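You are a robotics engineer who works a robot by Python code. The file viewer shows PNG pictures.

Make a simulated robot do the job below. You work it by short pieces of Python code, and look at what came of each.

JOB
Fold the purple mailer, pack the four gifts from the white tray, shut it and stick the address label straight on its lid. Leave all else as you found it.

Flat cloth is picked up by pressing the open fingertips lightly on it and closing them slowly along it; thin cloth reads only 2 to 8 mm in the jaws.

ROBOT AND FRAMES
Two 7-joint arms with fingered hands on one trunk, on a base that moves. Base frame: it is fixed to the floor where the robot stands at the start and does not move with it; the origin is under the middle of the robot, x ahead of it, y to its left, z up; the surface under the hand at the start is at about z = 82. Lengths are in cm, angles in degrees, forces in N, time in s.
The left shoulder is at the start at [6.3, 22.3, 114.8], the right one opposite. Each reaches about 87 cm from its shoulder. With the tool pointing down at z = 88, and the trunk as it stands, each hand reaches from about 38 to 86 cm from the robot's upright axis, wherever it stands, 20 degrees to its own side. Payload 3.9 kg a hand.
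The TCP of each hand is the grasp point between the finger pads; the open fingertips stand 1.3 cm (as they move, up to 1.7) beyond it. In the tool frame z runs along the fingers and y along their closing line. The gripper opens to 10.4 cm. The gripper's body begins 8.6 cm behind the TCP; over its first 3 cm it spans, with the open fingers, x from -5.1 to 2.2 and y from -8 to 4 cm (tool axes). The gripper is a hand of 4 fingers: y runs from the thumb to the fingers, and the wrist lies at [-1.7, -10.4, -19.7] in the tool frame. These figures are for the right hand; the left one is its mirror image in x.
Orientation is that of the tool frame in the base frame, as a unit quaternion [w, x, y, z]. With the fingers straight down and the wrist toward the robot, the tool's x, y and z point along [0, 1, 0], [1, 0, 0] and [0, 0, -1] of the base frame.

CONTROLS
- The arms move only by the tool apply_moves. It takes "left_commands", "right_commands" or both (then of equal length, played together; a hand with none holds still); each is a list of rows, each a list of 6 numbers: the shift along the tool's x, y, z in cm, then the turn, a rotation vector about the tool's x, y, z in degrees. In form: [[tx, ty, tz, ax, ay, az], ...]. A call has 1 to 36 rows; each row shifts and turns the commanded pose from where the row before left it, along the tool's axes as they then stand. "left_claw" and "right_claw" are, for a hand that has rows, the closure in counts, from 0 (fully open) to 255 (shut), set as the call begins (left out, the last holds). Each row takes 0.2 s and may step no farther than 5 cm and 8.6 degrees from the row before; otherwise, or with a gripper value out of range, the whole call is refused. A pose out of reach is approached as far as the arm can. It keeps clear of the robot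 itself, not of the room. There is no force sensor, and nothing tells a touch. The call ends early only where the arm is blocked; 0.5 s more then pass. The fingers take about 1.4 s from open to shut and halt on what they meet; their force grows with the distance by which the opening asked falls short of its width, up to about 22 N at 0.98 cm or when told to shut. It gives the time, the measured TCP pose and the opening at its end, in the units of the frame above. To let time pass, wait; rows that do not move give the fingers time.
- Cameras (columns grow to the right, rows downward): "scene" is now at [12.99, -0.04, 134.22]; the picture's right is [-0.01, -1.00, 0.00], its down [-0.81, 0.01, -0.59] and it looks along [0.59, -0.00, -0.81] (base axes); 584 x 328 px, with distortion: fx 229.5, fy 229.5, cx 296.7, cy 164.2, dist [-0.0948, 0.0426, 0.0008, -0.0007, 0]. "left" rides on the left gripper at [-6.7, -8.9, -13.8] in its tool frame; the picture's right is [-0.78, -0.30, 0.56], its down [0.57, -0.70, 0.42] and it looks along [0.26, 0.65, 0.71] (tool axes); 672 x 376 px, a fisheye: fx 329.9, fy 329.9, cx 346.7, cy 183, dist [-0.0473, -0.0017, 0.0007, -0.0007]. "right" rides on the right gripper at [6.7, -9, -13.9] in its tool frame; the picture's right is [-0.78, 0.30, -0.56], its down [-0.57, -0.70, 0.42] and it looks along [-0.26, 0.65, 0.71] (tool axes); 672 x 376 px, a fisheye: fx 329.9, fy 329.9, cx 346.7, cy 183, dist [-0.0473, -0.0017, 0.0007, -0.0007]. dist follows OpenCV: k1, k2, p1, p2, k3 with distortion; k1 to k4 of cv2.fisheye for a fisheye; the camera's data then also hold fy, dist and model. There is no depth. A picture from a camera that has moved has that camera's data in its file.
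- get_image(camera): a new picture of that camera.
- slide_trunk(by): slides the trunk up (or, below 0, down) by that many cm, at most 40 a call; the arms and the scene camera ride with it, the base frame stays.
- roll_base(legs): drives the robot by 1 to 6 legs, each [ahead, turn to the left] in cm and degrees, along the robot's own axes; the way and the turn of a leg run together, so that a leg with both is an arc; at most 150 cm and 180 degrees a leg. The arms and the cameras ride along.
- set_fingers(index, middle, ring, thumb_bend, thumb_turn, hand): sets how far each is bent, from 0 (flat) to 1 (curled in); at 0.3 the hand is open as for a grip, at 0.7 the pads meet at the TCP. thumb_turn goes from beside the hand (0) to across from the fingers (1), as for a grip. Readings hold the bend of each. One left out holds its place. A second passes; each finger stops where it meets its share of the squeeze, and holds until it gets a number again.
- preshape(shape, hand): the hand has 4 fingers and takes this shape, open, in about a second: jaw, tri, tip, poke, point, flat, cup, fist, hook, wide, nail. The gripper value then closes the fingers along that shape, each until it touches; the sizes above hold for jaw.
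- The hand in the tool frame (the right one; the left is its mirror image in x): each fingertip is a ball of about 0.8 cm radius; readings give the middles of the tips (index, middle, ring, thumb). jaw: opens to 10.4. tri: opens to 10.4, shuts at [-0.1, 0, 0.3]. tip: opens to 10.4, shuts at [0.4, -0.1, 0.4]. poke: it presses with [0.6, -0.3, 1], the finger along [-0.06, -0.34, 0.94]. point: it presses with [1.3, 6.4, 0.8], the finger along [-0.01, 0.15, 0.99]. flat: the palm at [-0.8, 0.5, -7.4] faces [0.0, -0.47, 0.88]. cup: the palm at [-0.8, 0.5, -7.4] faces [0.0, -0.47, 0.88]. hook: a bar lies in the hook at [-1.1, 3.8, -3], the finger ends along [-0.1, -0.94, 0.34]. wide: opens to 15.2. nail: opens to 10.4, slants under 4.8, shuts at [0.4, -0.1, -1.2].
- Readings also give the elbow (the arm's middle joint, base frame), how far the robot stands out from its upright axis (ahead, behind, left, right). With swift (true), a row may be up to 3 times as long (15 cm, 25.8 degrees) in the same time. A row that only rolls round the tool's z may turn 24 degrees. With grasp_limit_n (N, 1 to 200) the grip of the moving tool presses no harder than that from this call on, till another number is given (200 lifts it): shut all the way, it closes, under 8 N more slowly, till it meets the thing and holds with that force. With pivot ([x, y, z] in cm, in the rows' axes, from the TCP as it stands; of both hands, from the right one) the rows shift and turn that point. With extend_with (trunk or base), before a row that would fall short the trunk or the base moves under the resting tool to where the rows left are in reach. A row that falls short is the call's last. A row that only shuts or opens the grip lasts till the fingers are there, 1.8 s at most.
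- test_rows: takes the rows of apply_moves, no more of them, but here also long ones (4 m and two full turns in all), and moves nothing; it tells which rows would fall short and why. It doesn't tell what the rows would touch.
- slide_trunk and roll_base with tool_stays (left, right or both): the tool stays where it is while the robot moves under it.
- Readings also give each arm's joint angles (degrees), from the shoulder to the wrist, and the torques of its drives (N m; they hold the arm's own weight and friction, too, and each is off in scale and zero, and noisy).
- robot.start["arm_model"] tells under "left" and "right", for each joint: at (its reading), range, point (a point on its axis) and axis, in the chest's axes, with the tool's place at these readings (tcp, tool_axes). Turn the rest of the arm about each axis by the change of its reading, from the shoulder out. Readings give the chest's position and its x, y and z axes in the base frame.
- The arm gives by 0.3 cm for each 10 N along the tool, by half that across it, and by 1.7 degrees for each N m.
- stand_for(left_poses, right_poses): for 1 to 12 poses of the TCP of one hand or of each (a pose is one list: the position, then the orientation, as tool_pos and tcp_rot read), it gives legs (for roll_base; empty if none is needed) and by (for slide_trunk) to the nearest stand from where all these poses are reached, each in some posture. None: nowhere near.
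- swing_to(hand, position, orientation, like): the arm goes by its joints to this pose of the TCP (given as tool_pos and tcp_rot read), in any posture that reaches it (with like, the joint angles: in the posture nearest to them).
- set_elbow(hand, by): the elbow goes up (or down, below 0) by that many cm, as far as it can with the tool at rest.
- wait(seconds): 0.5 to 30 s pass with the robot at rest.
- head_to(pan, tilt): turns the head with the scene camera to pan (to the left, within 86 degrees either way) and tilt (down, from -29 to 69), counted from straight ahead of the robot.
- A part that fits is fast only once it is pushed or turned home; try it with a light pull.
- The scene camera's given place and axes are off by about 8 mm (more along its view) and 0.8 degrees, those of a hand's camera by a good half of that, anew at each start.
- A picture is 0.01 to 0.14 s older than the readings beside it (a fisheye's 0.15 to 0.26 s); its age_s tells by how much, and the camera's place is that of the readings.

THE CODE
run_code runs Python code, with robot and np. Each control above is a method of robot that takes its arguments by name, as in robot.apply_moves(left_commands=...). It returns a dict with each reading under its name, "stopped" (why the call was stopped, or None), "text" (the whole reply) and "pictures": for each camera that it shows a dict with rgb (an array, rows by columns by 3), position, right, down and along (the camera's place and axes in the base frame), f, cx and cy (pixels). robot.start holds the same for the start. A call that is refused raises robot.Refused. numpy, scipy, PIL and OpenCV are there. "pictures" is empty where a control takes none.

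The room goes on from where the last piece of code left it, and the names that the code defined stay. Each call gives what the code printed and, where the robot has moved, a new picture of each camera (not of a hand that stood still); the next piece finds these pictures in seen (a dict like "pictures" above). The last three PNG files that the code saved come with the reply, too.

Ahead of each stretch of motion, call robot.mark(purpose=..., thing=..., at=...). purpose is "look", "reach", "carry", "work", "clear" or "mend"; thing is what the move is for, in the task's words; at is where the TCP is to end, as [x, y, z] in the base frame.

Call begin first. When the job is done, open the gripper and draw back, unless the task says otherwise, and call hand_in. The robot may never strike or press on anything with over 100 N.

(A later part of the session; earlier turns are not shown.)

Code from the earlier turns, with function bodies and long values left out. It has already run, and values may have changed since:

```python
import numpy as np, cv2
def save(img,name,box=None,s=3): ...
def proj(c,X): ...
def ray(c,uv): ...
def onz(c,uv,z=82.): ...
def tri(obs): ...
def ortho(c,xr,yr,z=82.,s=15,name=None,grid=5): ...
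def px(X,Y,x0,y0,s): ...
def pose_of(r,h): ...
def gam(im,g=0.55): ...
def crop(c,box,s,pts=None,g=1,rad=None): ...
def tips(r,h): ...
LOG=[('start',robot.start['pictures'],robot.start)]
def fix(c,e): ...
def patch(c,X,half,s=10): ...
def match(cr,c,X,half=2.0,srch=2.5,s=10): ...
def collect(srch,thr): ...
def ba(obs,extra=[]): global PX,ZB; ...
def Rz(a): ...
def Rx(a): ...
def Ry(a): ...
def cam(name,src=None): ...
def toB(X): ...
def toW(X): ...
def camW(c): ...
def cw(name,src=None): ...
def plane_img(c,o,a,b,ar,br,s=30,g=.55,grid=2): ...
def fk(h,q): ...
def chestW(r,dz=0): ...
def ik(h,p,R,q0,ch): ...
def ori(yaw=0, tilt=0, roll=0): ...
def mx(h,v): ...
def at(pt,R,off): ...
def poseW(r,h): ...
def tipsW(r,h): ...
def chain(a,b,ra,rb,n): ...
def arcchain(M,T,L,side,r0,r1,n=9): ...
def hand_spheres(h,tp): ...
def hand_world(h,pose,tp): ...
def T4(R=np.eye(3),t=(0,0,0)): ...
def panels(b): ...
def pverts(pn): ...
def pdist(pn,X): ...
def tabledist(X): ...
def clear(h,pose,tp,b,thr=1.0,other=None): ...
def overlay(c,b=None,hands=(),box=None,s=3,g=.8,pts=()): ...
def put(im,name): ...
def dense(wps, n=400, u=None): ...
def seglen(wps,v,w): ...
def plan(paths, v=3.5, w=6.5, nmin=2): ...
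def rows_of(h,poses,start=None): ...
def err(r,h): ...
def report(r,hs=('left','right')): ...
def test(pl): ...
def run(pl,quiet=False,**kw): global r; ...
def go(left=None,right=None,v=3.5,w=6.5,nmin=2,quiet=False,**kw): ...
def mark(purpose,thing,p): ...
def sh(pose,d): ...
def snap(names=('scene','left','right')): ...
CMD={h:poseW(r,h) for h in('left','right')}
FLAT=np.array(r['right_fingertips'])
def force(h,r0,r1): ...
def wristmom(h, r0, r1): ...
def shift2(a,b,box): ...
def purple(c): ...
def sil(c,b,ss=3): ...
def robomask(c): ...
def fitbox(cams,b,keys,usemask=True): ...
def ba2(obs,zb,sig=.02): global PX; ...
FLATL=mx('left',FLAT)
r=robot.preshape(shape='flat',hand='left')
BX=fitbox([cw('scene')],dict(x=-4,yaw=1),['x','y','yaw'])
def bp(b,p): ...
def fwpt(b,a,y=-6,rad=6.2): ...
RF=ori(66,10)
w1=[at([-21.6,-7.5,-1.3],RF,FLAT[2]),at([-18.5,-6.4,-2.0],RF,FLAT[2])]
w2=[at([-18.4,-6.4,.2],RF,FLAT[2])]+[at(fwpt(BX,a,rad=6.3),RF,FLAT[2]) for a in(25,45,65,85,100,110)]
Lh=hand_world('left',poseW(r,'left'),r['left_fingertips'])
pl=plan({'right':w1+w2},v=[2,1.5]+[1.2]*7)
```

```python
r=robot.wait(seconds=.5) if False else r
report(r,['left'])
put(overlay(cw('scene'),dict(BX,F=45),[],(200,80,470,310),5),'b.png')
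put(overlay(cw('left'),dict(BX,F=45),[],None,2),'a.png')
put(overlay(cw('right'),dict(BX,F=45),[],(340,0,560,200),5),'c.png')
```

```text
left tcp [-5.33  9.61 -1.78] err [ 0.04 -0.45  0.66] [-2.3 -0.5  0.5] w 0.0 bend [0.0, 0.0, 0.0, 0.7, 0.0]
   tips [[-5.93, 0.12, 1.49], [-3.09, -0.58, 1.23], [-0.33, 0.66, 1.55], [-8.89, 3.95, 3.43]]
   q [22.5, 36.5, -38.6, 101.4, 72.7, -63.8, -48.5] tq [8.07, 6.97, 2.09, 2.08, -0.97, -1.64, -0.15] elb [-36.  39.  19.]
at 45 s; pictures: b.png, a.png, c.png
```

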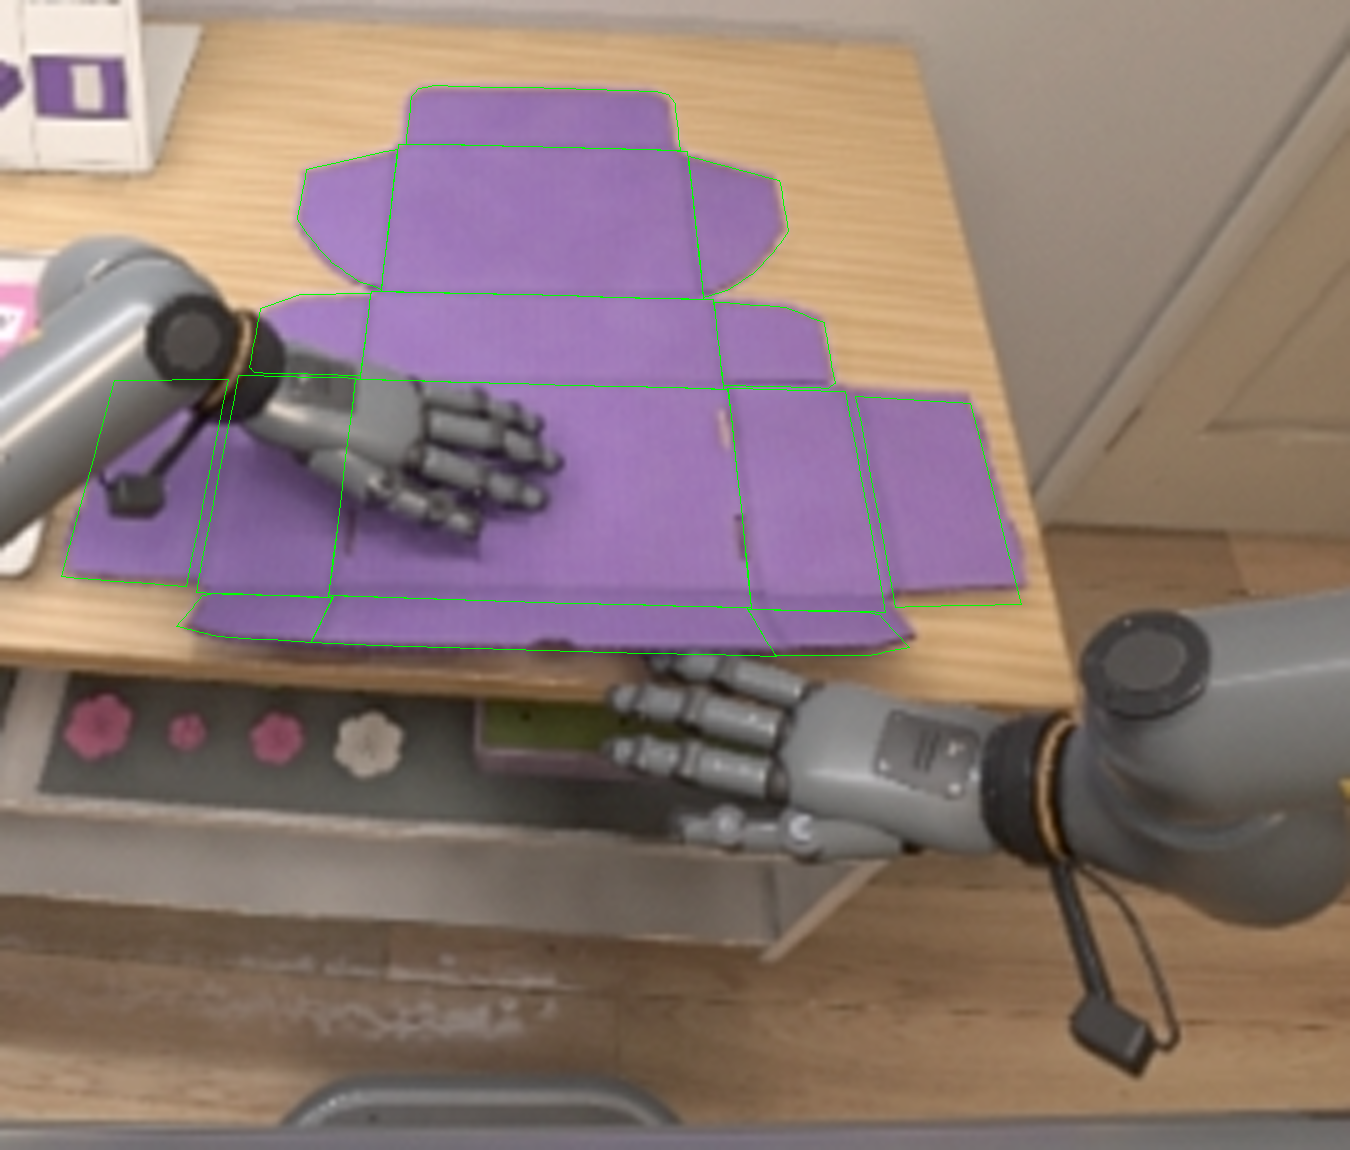

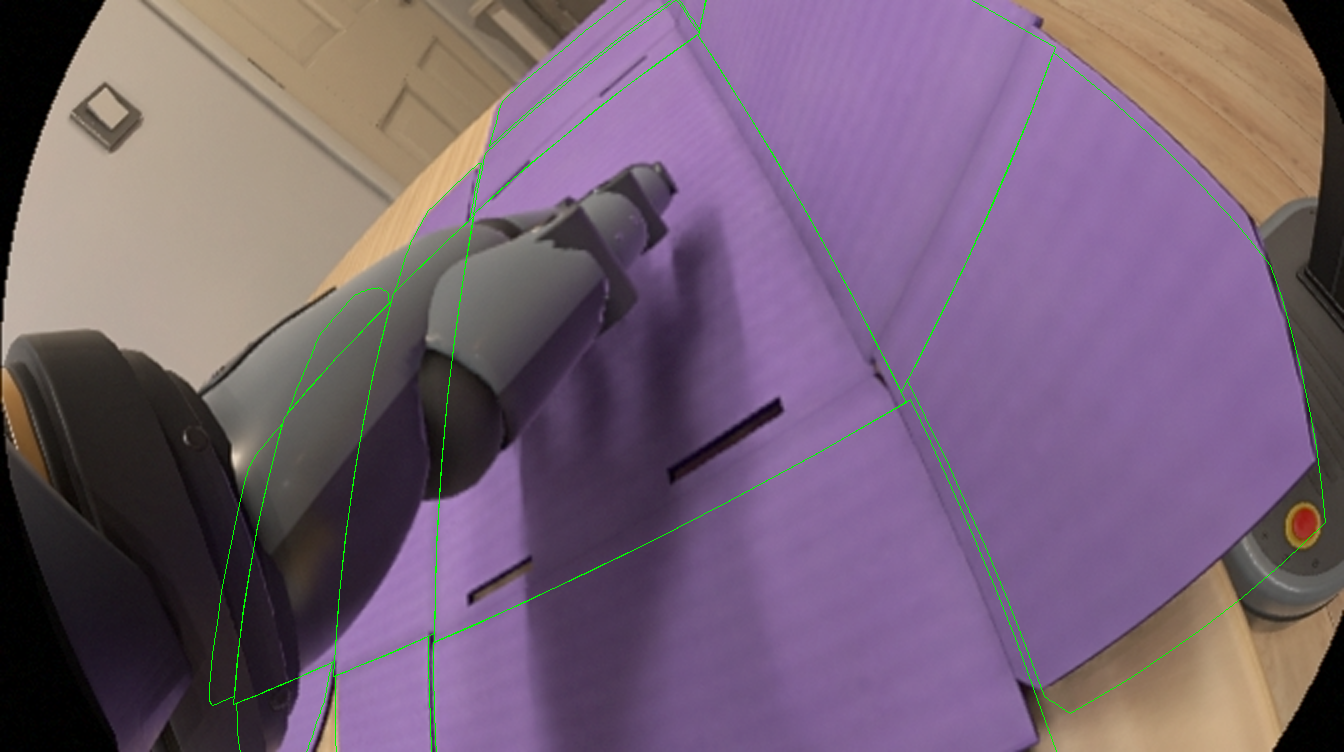

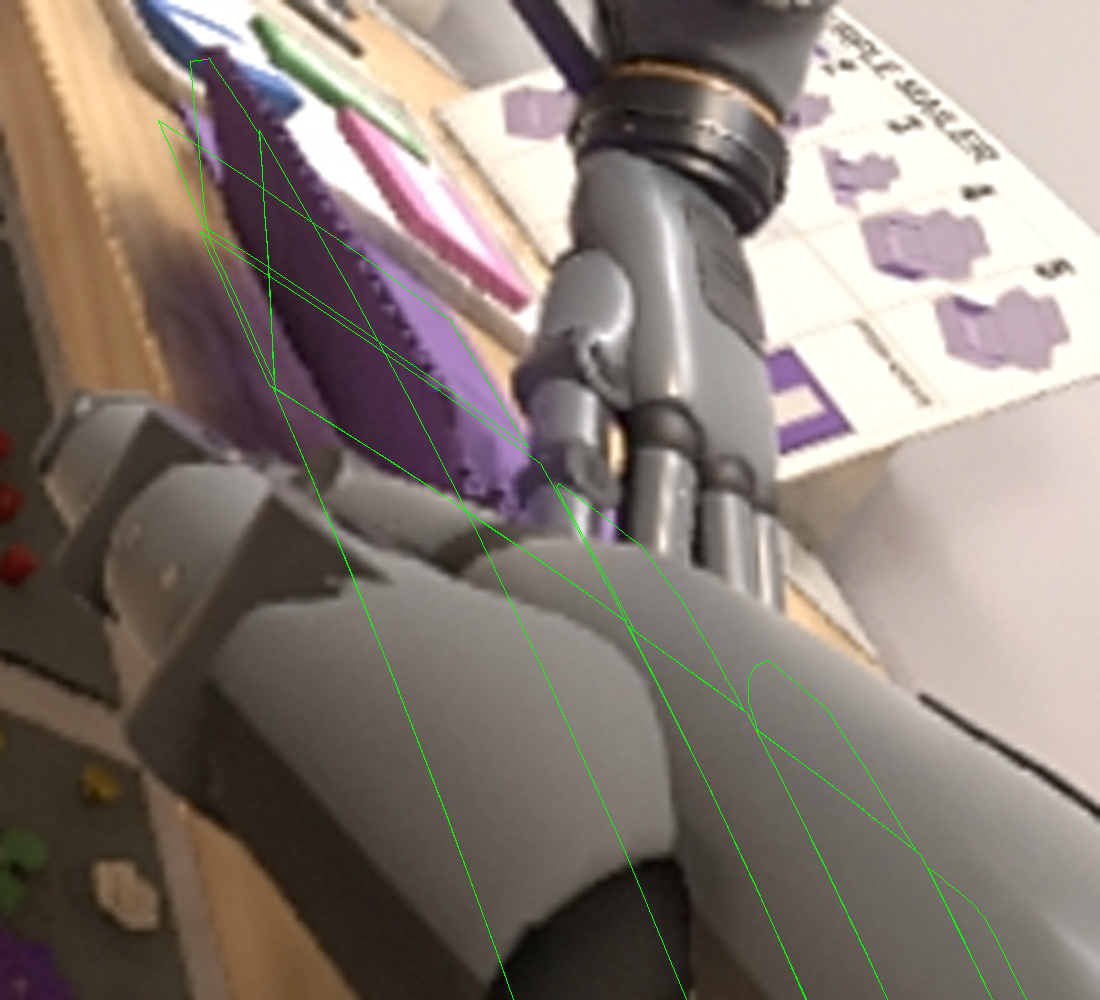

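```python
mark('work','purple mailer, front wall',w2[-1][0])
L1=sh(CMD['left'],[0,0,-.35])
go(right=w2[3:],left=[L1]*4,v=1.0)
LOG.append(('F110',snap(),r))
go(right=[at(fwpt(BX,a,rad=6.3),RF,FLAT[2]) for a in(90,65)],v=1.5)
c=LOG[-1][1]
put(overlay(c['scene'],dict(BX,F=110),[],(200,80,470,310),4),'b.png')
put(overlay(c['left'],dict(BX,F=110),[],None,2),'a.png')
```

```text
left tcp [-5.21  9.61 -2.1 ] err [ 0.16 -0.45  0.69] [-2.1 -0.7  0.3] w 0.0 bend [0.0, 0.0, 0.0, 0.7, 0.0]
   tips [[-5.91, 0.16, 1.16], [-3.02, -0.6, 0.87], [-0.26, 0.62, 1.21], [-8.81, 3.94, 3.07]]
   q [22.4, 36.4, -38.7, 101.0, 72.6, -63.5, -49.0] tq [7.4, 7.85, 2.68, 2.05, -0.96, -1.64, -0.15] elb [-36.  39.  19.]
right tcp [-17.82 -13.03   2.48] err [-0.07  0.03  0.15] [ 0.  -0.2  0.4] w 0.0 bend [0.0, 0.0, 0.0, 0.7, 0.01]
   tips [[-15.74, -4.1, 6.52], [-12.79, -4.28, 6.19], [-10.66, -6.2, 6.43], [-19.66, -7.17, 8.18]]
   q [91.2, 84.5, -130.1, 135.3, 157.3, 6.1, -85.5] tq [10.97, 4.48, 8.75, 0.32, -0.04, 1.33, 0.35] elb [-30. -45.  49.]
right tcp [-22.68 -13.15   1.64] err [-0.15  0.02  0.17] [ 0.2 -0.2  0.1] w 0.0 bend [0.0, 0.0, 0.0, 0.7, 0.01]
   tips [[-20.55, -4.24, 5.7], [-17.6, -4.43, 5.36], [-15.4, -6.33, 5.84], [-24.49, -7.28, 7.36]]
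   q [87.1, 87.9, -132.6, 141.6, 153.0, 11.2, -87.9] tq [8.94, 3.2, 5.55, 2.4, 0.14, -0.02, 0.19] elb [-31. -46.  48.]
at 49 s; pictures: scene, right, left, b.png, a.png
```

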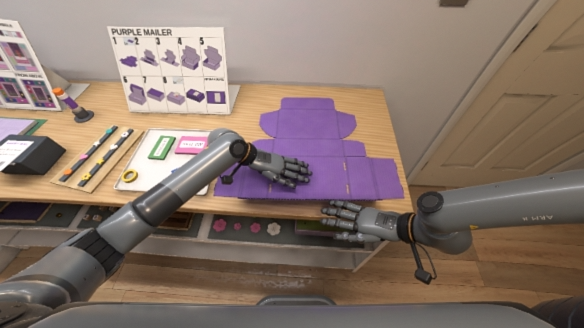

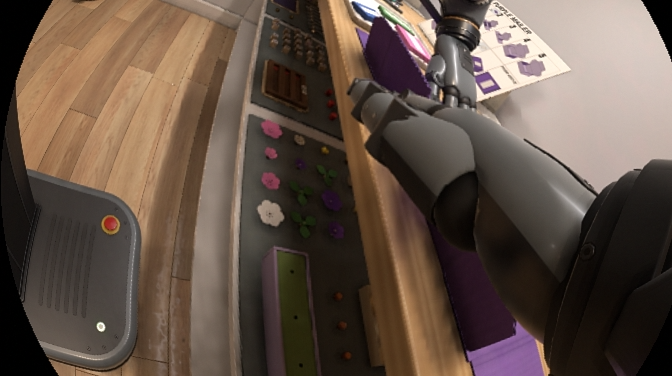

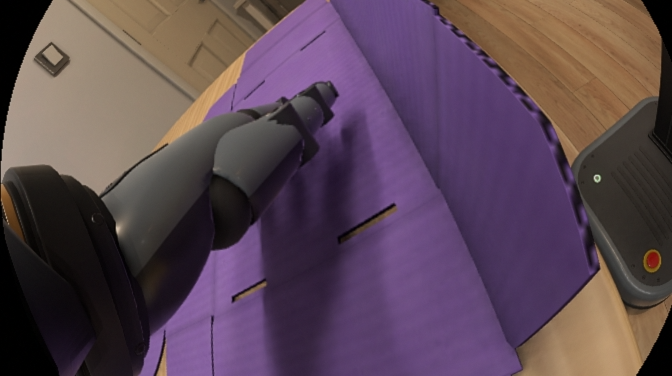

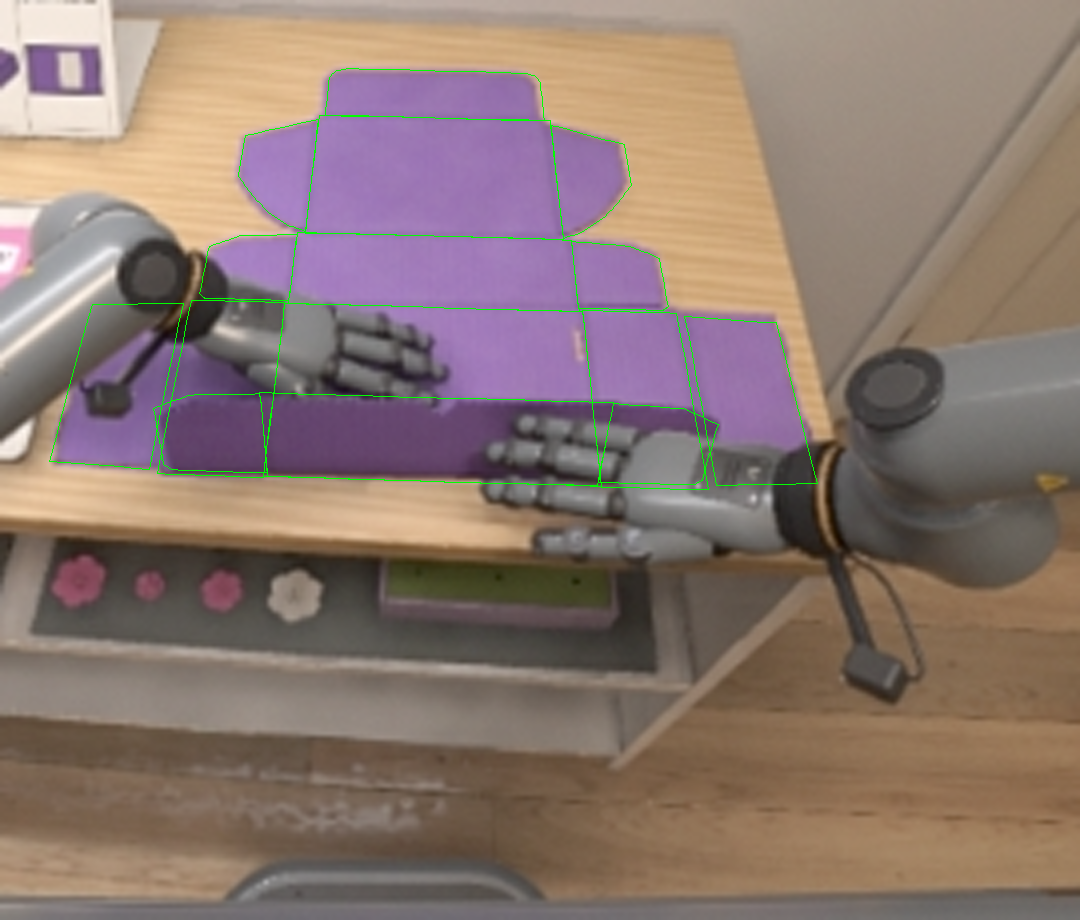

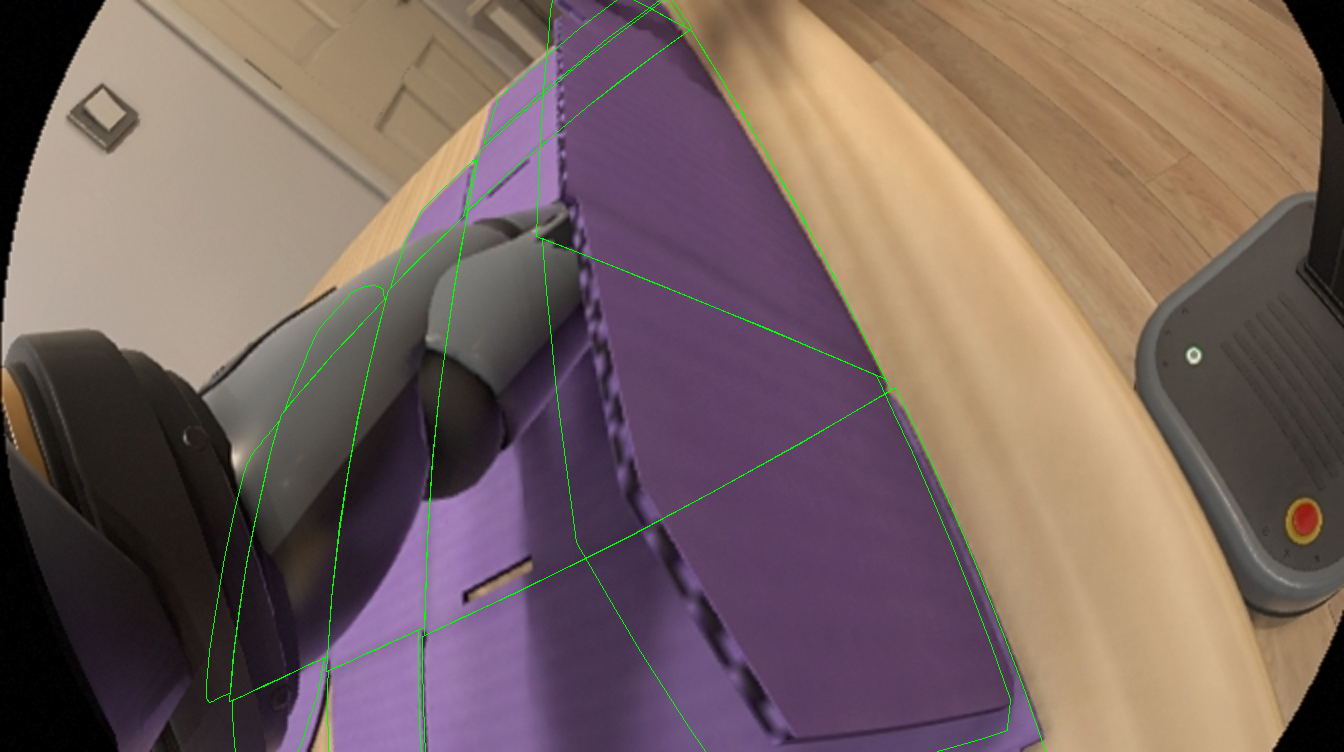

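```python
LOG.append(('F_rel',dict(seen),r))
def multi(c,b,key,vals,names,box=None,s=2,g=.7):
    H,W_=c['rgb'].shape[:2];box=box or (0,0,W_,H);im=crop(c,box,s,g=g)
    P2=lambda X:np.round((proj(c,X)-box[:2]+.5)*s-.5).astype(np.int32)
    cols=[(255,0,0),(0,255,0),(255,255,0),(0,255,255),(255,255,255)]
    for v_,col in zip(vals,cols):
        pn=panels(dict(b,**{key:v_}))
        for k in names:
            v=pverts(pn[k]);v=np.concatenate([np.linspace(v[i],v[(i+1)%len(v)],8) for i in range(len(v))]);cv2.polylines(im,[P2(v)],True,col,1)
    return im
put(multi(cw('left'),BX,'F',[66,72,78,84],['F','eFl','eFr']),'a.png')
put(multi(cw('scene'),BX,'F',[66,72,78,84],['F','eFl','eFr'],(220,170,400,230),8),'b.png')
put(multi(cw('right'),BX,'F',[66,72,78,84],['F','eFl','eFr'],(340,0,580,376),3),'c.png')
```

```text
at 49 s; pictures: a.png, b.png, c.png
```

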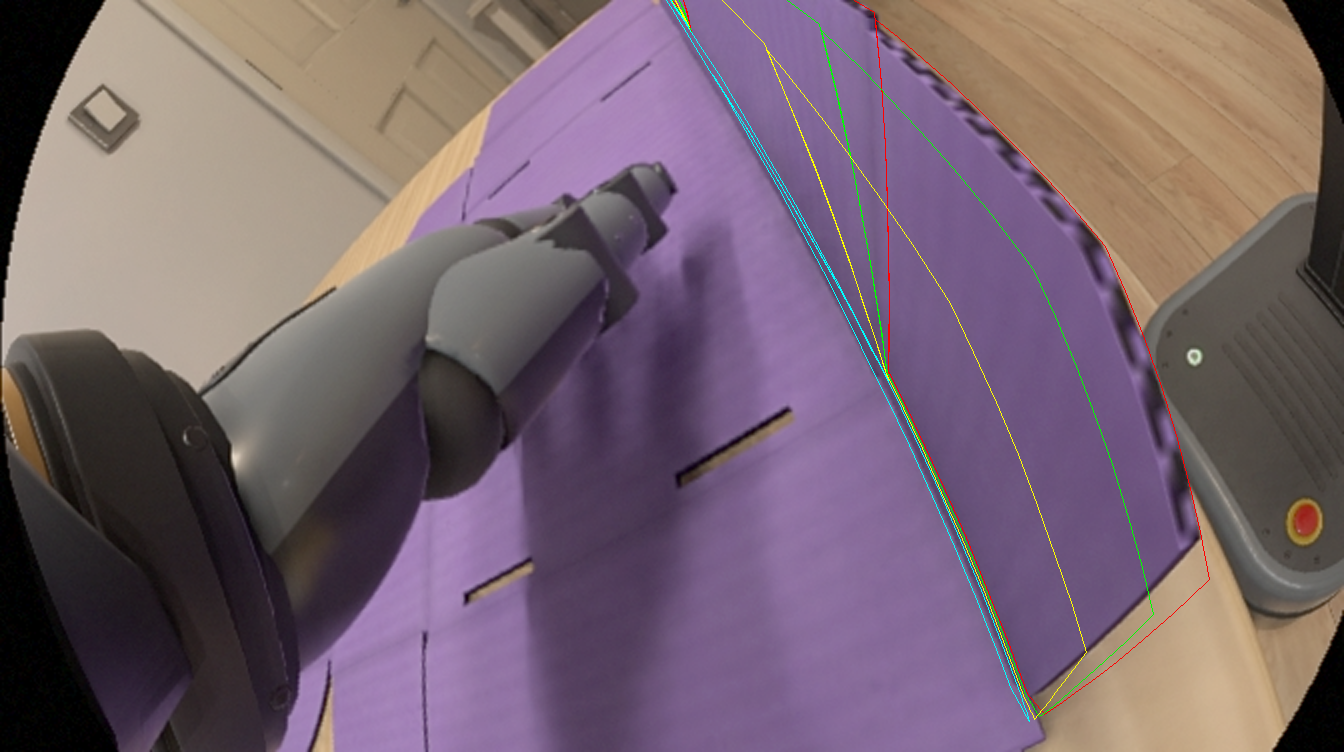

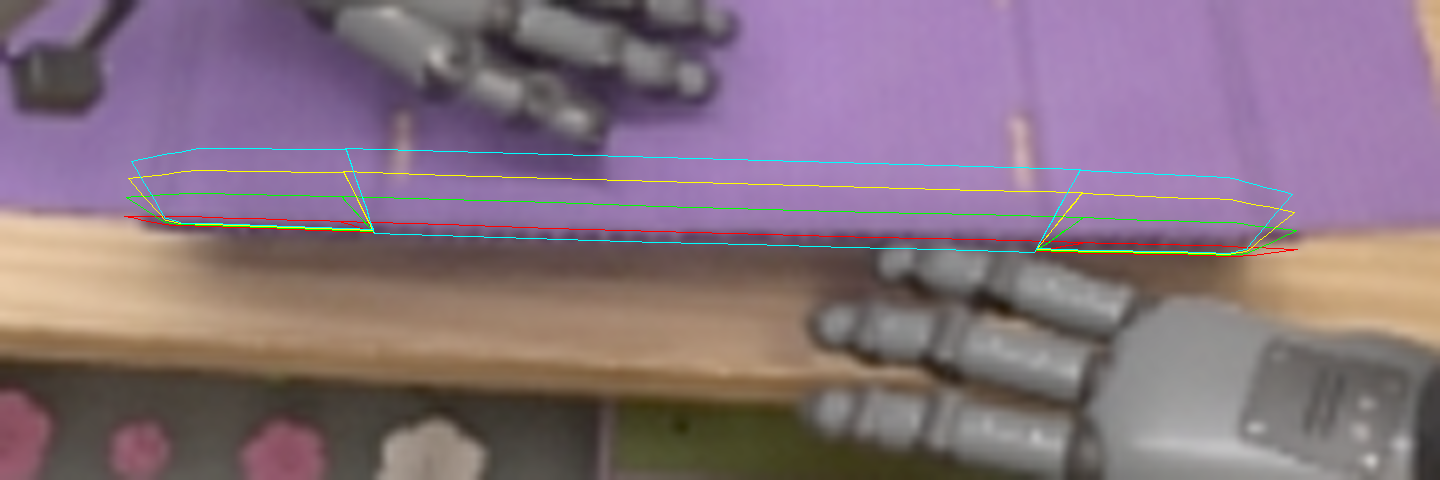

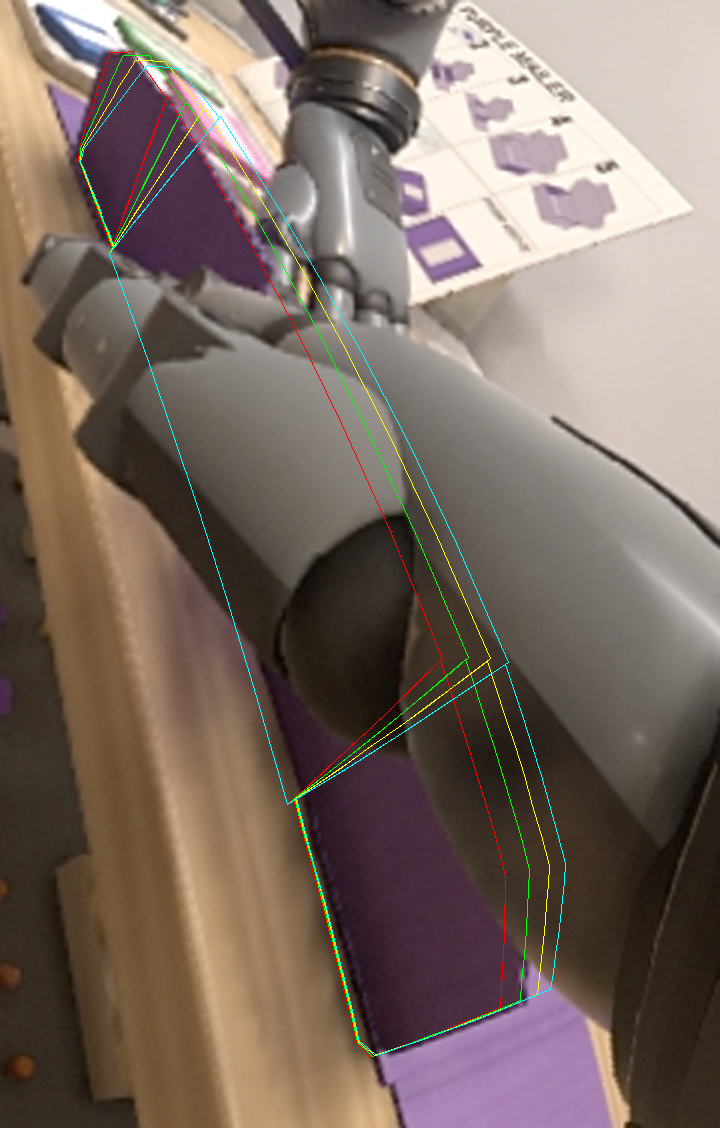

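```python
mark('look','purple mailer, front wall spring-back',at(fwpt(BX,42),RF,FLAT[2])[0])
go(right=[at(fwpt(BX,45,rad=6.3)+[-.5,0,0],RF,FLAT[2])],v=1.5)
c=snap()
put(multi(c['left'],BX,'F',[48,54,60,66],['F','eFl','eFr']),'a.png')
```

```text
right tcp [-24.64 -13.18   0.53] err [0.02 0.01 0.56] [ 0.1 -0.1  0.1] w 0.0 bend [0.0, 0.0, 0.0, 0.7, 0.01]
   tips [[-22.49, -4.27, 4.57], [-19.55, -4.46, 4.23], [-17.38, -6.34, 4.58], [-26.43, -7.31, 6.24]]
   q [81.1, 88.1, -131.1, 142.7, 148.9, 13.9, -87.9] tq [8.26, 4.5, 5.09, 3.5, 0.1, -0.14, 0.11] elb [-32. -46.  47.]
at 50 s; pictures: scene, right, a.png
```

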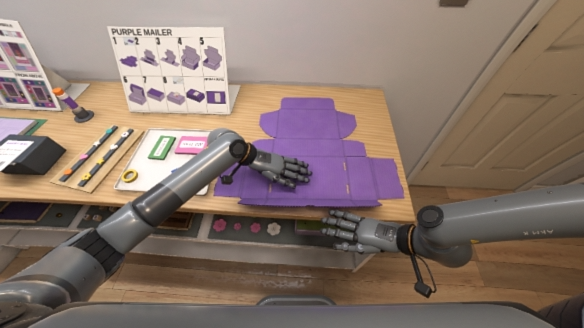

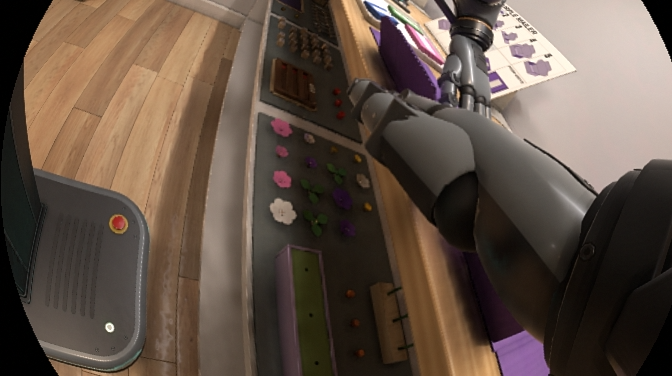

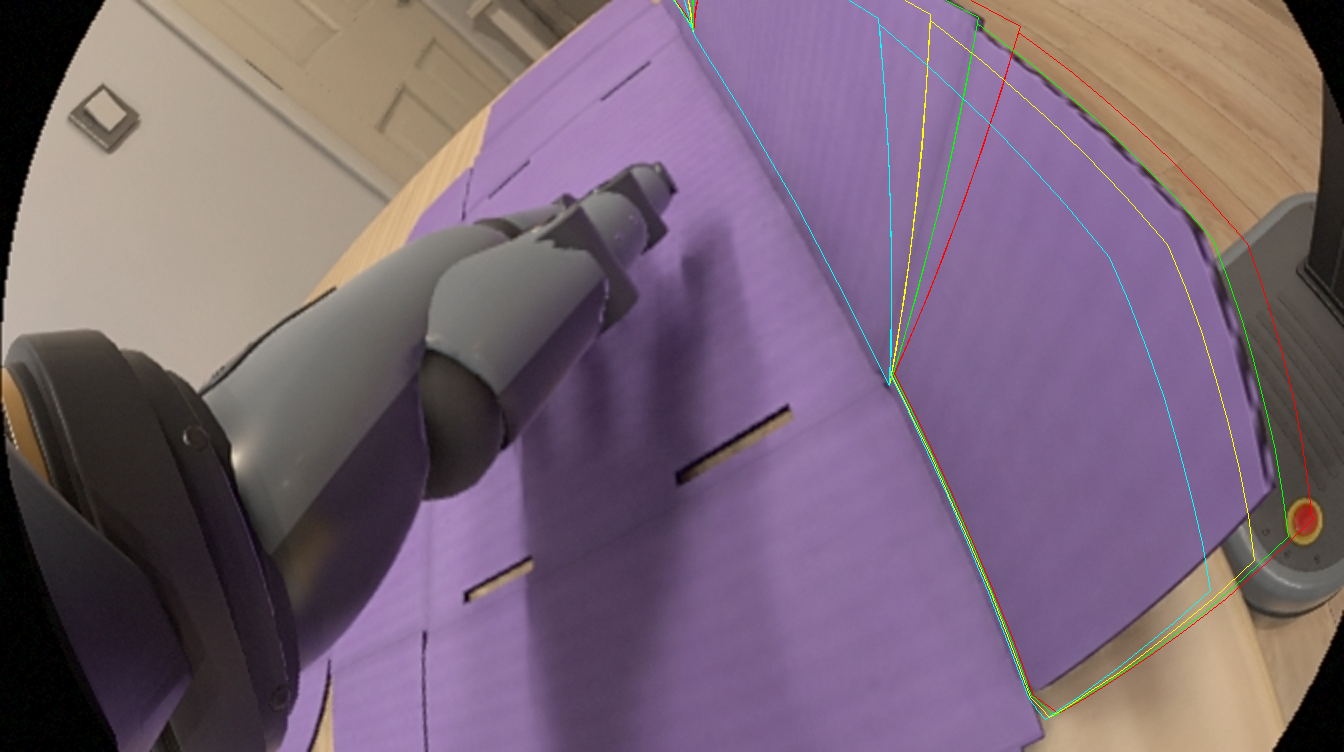

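```python
print(clear('right',poseW(r,'right'),FLAT,dict(BX,F=55),2))
r=robot.wait(seconds=1.0)
c=snap();report(r,['right'])
put(multi(c['left'],BX,'F',[48,54,60,66],['F','eFl','eFr']),'a.png')
put(crop(c['scene'],(290,180,400,250),10,g=.7),'b.png')
```

```text
['F-ring 1.1']
right tcp [-24.62 -13.2    0.53] err [ 0.04 -0.    0.56] [ 0.1 -0.1  0.1] w 0.0 bend [0.0, 0.0, 0.0, 0.7, 0.01]
   tips [[-22.48, -4.28, 4.57], [-19.53, -4.48, 4.23], [-17.37, -6.36, 4.58], [-26.42, -7.33, 6.24]]
   q [81.2, 88.1, -131.1, 142.7, 148.9, 13.8, -87.9] tq [8.12, 3.88, 5.14, 3.73, 0.04, -0.1, 0.16] elb [-32. -46.  47.]
at 51 s; pictures: scene, a.png, b.png
```

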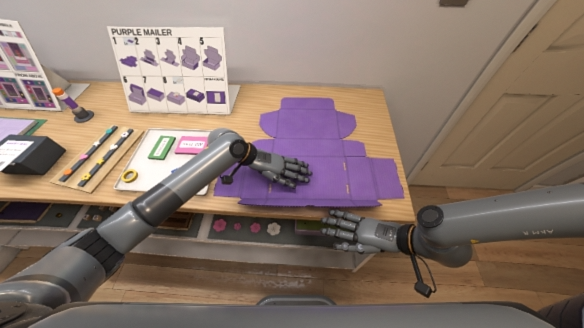

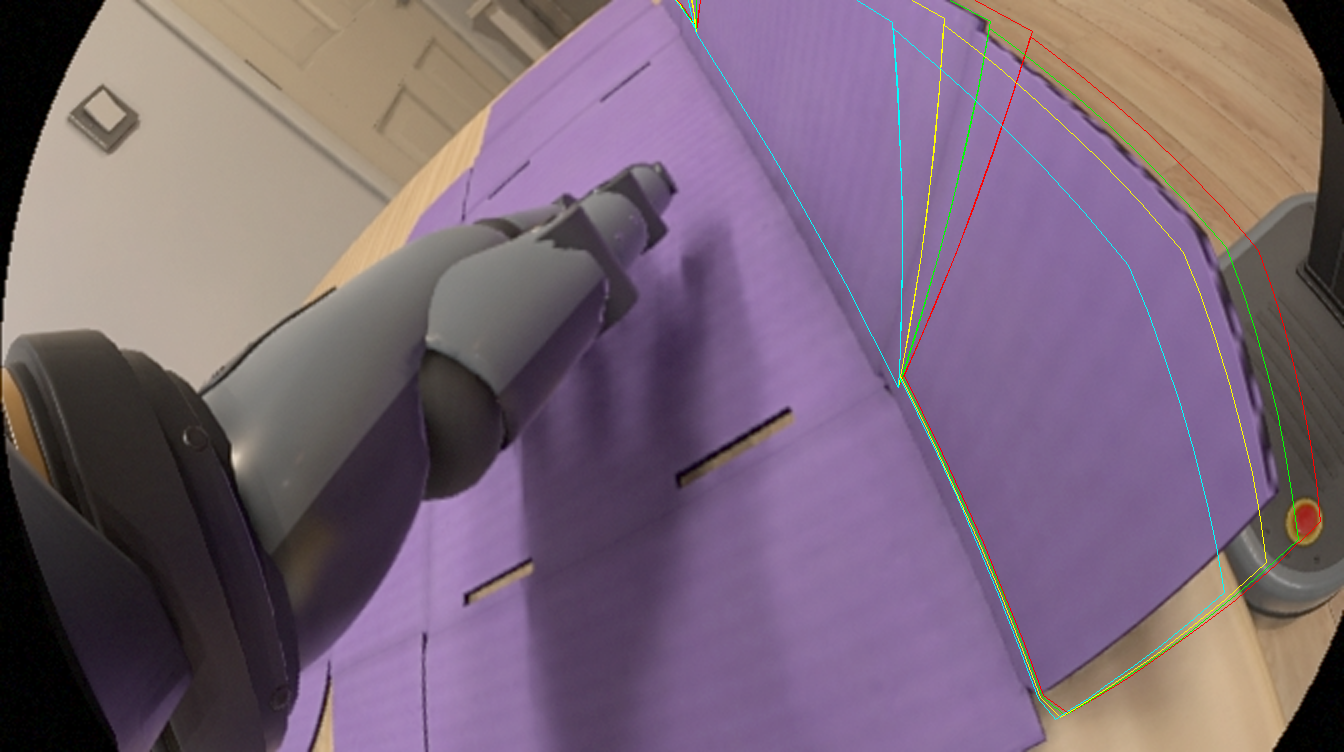

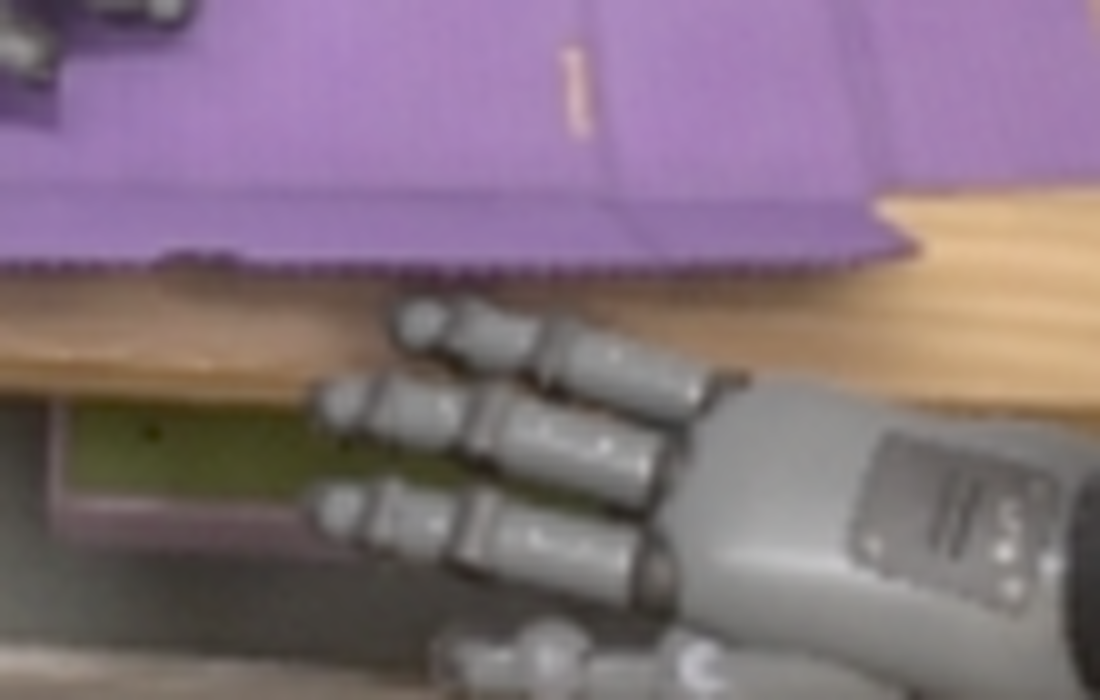

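```python
BX['F']=55
def rock(b,pitch,F,K=0,lid=0,xc=None):
    # blank rocked about its front crease: back up by pitch
    xc=b['x']-8 if xc is None else xc;t=np.radians(pitch)
    return dict(b,x=xc+8*np.cos(t),z=8*np.sin(t),pitch=-pitch,F=F,K=K,lid=lid)
RA=ori(-84,3)
def inpt(xc,a,y=1.5,rad=6.2):
    t=np.radians(a);return np.array([xc,y,.1])+rad*np.array([-np.cos(t),0,np.sin(t)])+.9*np.array([np.sin(t),0,np.cos(t)])
RA2=Ry(-8)@RA
lw=[at([-5.5,1,4.0],RA,FLATL[0]),at([-12.5,1.2,7.3],RA2,FLATL[0]),at(inpt(-12,52),RA2,FLATL[0]),at(inpt(-13.7,30),RA2,FLATL[0]),at(inpt(-15.4,8),RA2,FLATL[0])]
for p_,b in zip(lw,[BX,BX,dict(BX,F=52),rock(BX,0,30,xc=-13.7),rock(BX,22,30,-11,-5,xc=-15.4)]):
    print(np.round(p_[0]+p_[1]@FLATL.T[:,0],1),clear('left',p_,FLATL,b,1.2))
BT=rock(BX,22,30,-11,-5,xc=-15.4)
ch=chestW(r)
for yaw in(65,75,85):
  for tilt in(8,14):
    p_=at([14,-7,1.6],ori(yaw,tilt),FLAT[1]);q,e,pts=ik('right',*p_,[39,47,-7,39,91,-86,-91],ch)
    print(yaw,tilt,np.round(q),round(e,2),clear('right',p_,FLAT,BT,1.5))
```

```text
[-5.5  1.   4. ] []
[-12.5   1.2   7.3] []
[-15.1   1.5   5.5] ['F-indextip 0.1']
[-18.6   1.5   4. ] ['F-indextip 0.1']
[-21.4   1.5   1.9] ['F-indextip 0.1']
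65 8 [ 26.  33. -20.  79.  73. -63. -51.] 0.0 ['K-palm 1.4', 'eKr-thumb -1.3', 'dr-palm -0.0', 'table-middletip 0.8']
65 14 [ 24.  30. -16.  76.  77. -61. -59.] 0.0 ['eKr-palm -1.1', 'dr-palm 1.2', 'table-middletip 0.8']
75 8 [ 34.  32. -20.  65.  80. -70. -66.] 0.0 ['eKr-thumb 0.9', 'dr-palm -0.4', 'table-middletip 0.8']
75 14 [ 34.  30. -17.  61.  85. -69. -74.] 0.0 ['eKr-palm 1.1', 'dr-palm 0.9', 'table-middletip 0.8']
85 8 [ 47.  28. -23.  44.  86. -77. -83.] 0.0 ['dr-palm -0.4', 'table-middletip 0.9']
85 14 [ 52.  25. -18.  30.  89. -78. -94.] 0.0 ['dr-palm 0.8', 'table-middletip 0.8']
at 51 s; pictures: none, as the robot has not moved
```

```python
RB=ori(75,12)
rw=[at([-20,-12,8],ori(72,10),FLAT[1]),at([-12,-23,12],RB,FLAT[1]),at([4,-27,11],RB,FLAT[1]),at([11.5,-24.5,6],RB,FLAT[1])]
lw0=[sh(CMD['left'],[0,0,2.2]),at([-7,1,5.0],RA,FLATL[0]),at([-11.5,1.2,6.8],RA2,FLATL[0]),at(inpt(-12,60),RA2,FLATL[0])]
pl=plan({'right':rw,'left':lw0},v=3.2);t=test(pl)
for a,b_ in zip(pl['right'],pl['left']):
    x=clear('right',a,FLAT,BX,1,hand_world('left',b_,FLATL))+clear('left',b_,FLATL,BX,.5)
    if x:print(x)
if 'every row' in t['text']:
    mark('reach','purple mailer, lid and front wall',rw[-1][0])
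    run(pl)
    mark('work','purple mailer, front wall',lw[-1][0])
    go(left=[at(inpt(-12.2,48),RA2,FLATL[0])]+lw[3:],v=1.1)
```

```text
17 rows: every row is in reach
left fingertips at the last pose, as now bent (base frame): [[37.8, -33.8, 88.0], [40.5, -35.1, 87.9], [43.3, -34.4, 88.7], [35.4, -29.5, 89.5]]
right fingertips at the last pose, as now bent (base frame): [[56.0, -63.5, 88.9], [59.0, -63.8, 88.6], [61.1, -65.8, 88.8], [52.0, -66.5, 90.3]]
['base-middle -0.7', 'table-middletip -1.0']
['F-ringtip 0.6', 'base-middletip -0.4', 'table-middletip -0.2']
['base-middletip 0.3', 'table-middletip 0.5']
['F-thumb 0.4']
right tcp [  7.86 -33.5    2.35] err [-0.04  0.16  0.06] [0.1 0.1 0. ] w 0.0 bend [0.0, 0.0, 0.0, 0.7, 0.01]
   tips [[8.57, -24.5, 6.71], [11.51, -24.22, 6.39], [13.94, -25.76, 6.7], [5.14, -28.17, 8.23]]
   q [51.6, 62.3, -63.5, 51.3, 141.1, -66.9, -94.2] tq [16.87, 11.56, 8.31, -0.41, 0.39, -0.11, 0.07] elb [-25. -41.  34.]
left tcp [-13.38  10.97   2.96] err [-0.11 -0.1  -0.18] [-0.2 -0.1  0. ] w 0.0 bend [0.0, 0.01, 0.0, 0.7, 0.0]
   tips [[-14.49, 1.43, 5.79], [-11.53, 1.04, 5.31], [-8.89, 1.87, 6.58], [-17.62, 5.16, 7.44]]
   q [7.6, 48.2, -35.7, 129.0, 61.3, -61.3, -39.6] tq [9.38, 5.65, 6.14, 5.59, -0.29, 0.59, 0.07] elb [-44.  44.  21.]
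left tcp [-20.49  11.    -0.87] err [-0.13 -0.07  0.06] [-0.6 -0.1  0.2] w 9.58 bend [0.0, 0.0, 0.0, 0.7, 0.0]
   tips [[-21.67, 1.32, 2.63], [-18.59, 0.88, 1.7], [-15.98, 1.93, 2.81], [-24.71, 5.2, 3.65]]
   q [-5.2, 51.4, -39.2, 134.9, 52.1, -54.2, -40.7] tq [4.17, 6.21, 3.65, 5.95, -0.29, 0.01, 0.01] elb [-50.  45.  21.]
at 57 s; pictures: scene, right, left
```

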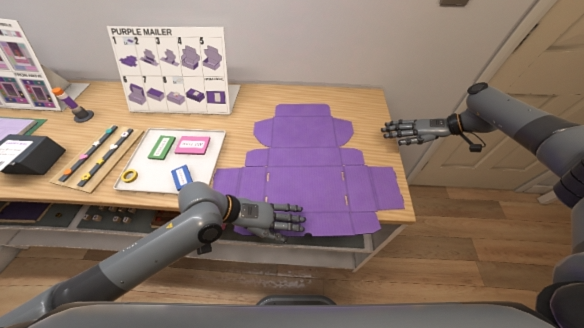

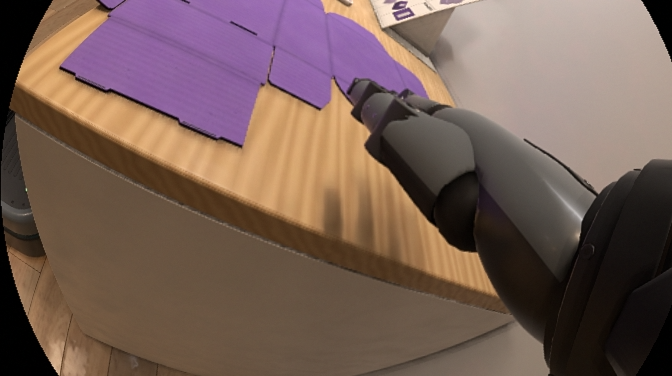

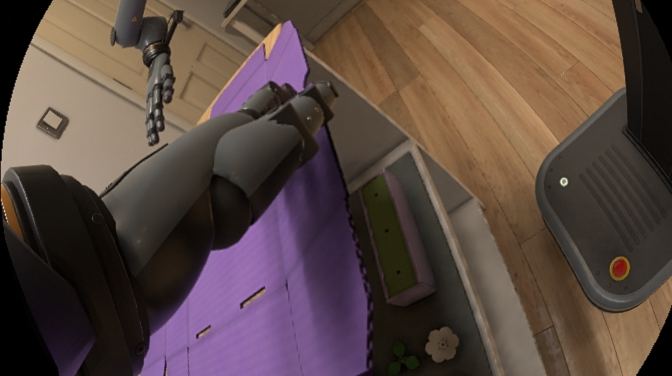

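```python
LOG.append(('rock',dict(seen),r))
BX=fitbox([cw('scene'),cw('right')],dict(x=-7.5,y=-.2,yaw=1,F=15),['x','y','yaw','F']);print(BX)
put(overlay(cw('scene'),BX,[],(200,80,470,310),5),'b.png')
put(overlay(cw('left'),BX,[],None,2),'a.png')
put(overlay(cw('right'),BX,[],None,2),'c.png')
```

```text
{'x': -8.3, 'y': 0.89, 'yaw': 4.38, 'F': 18.5}
at 57 s; pictures: b.png, a.png, c.png
```

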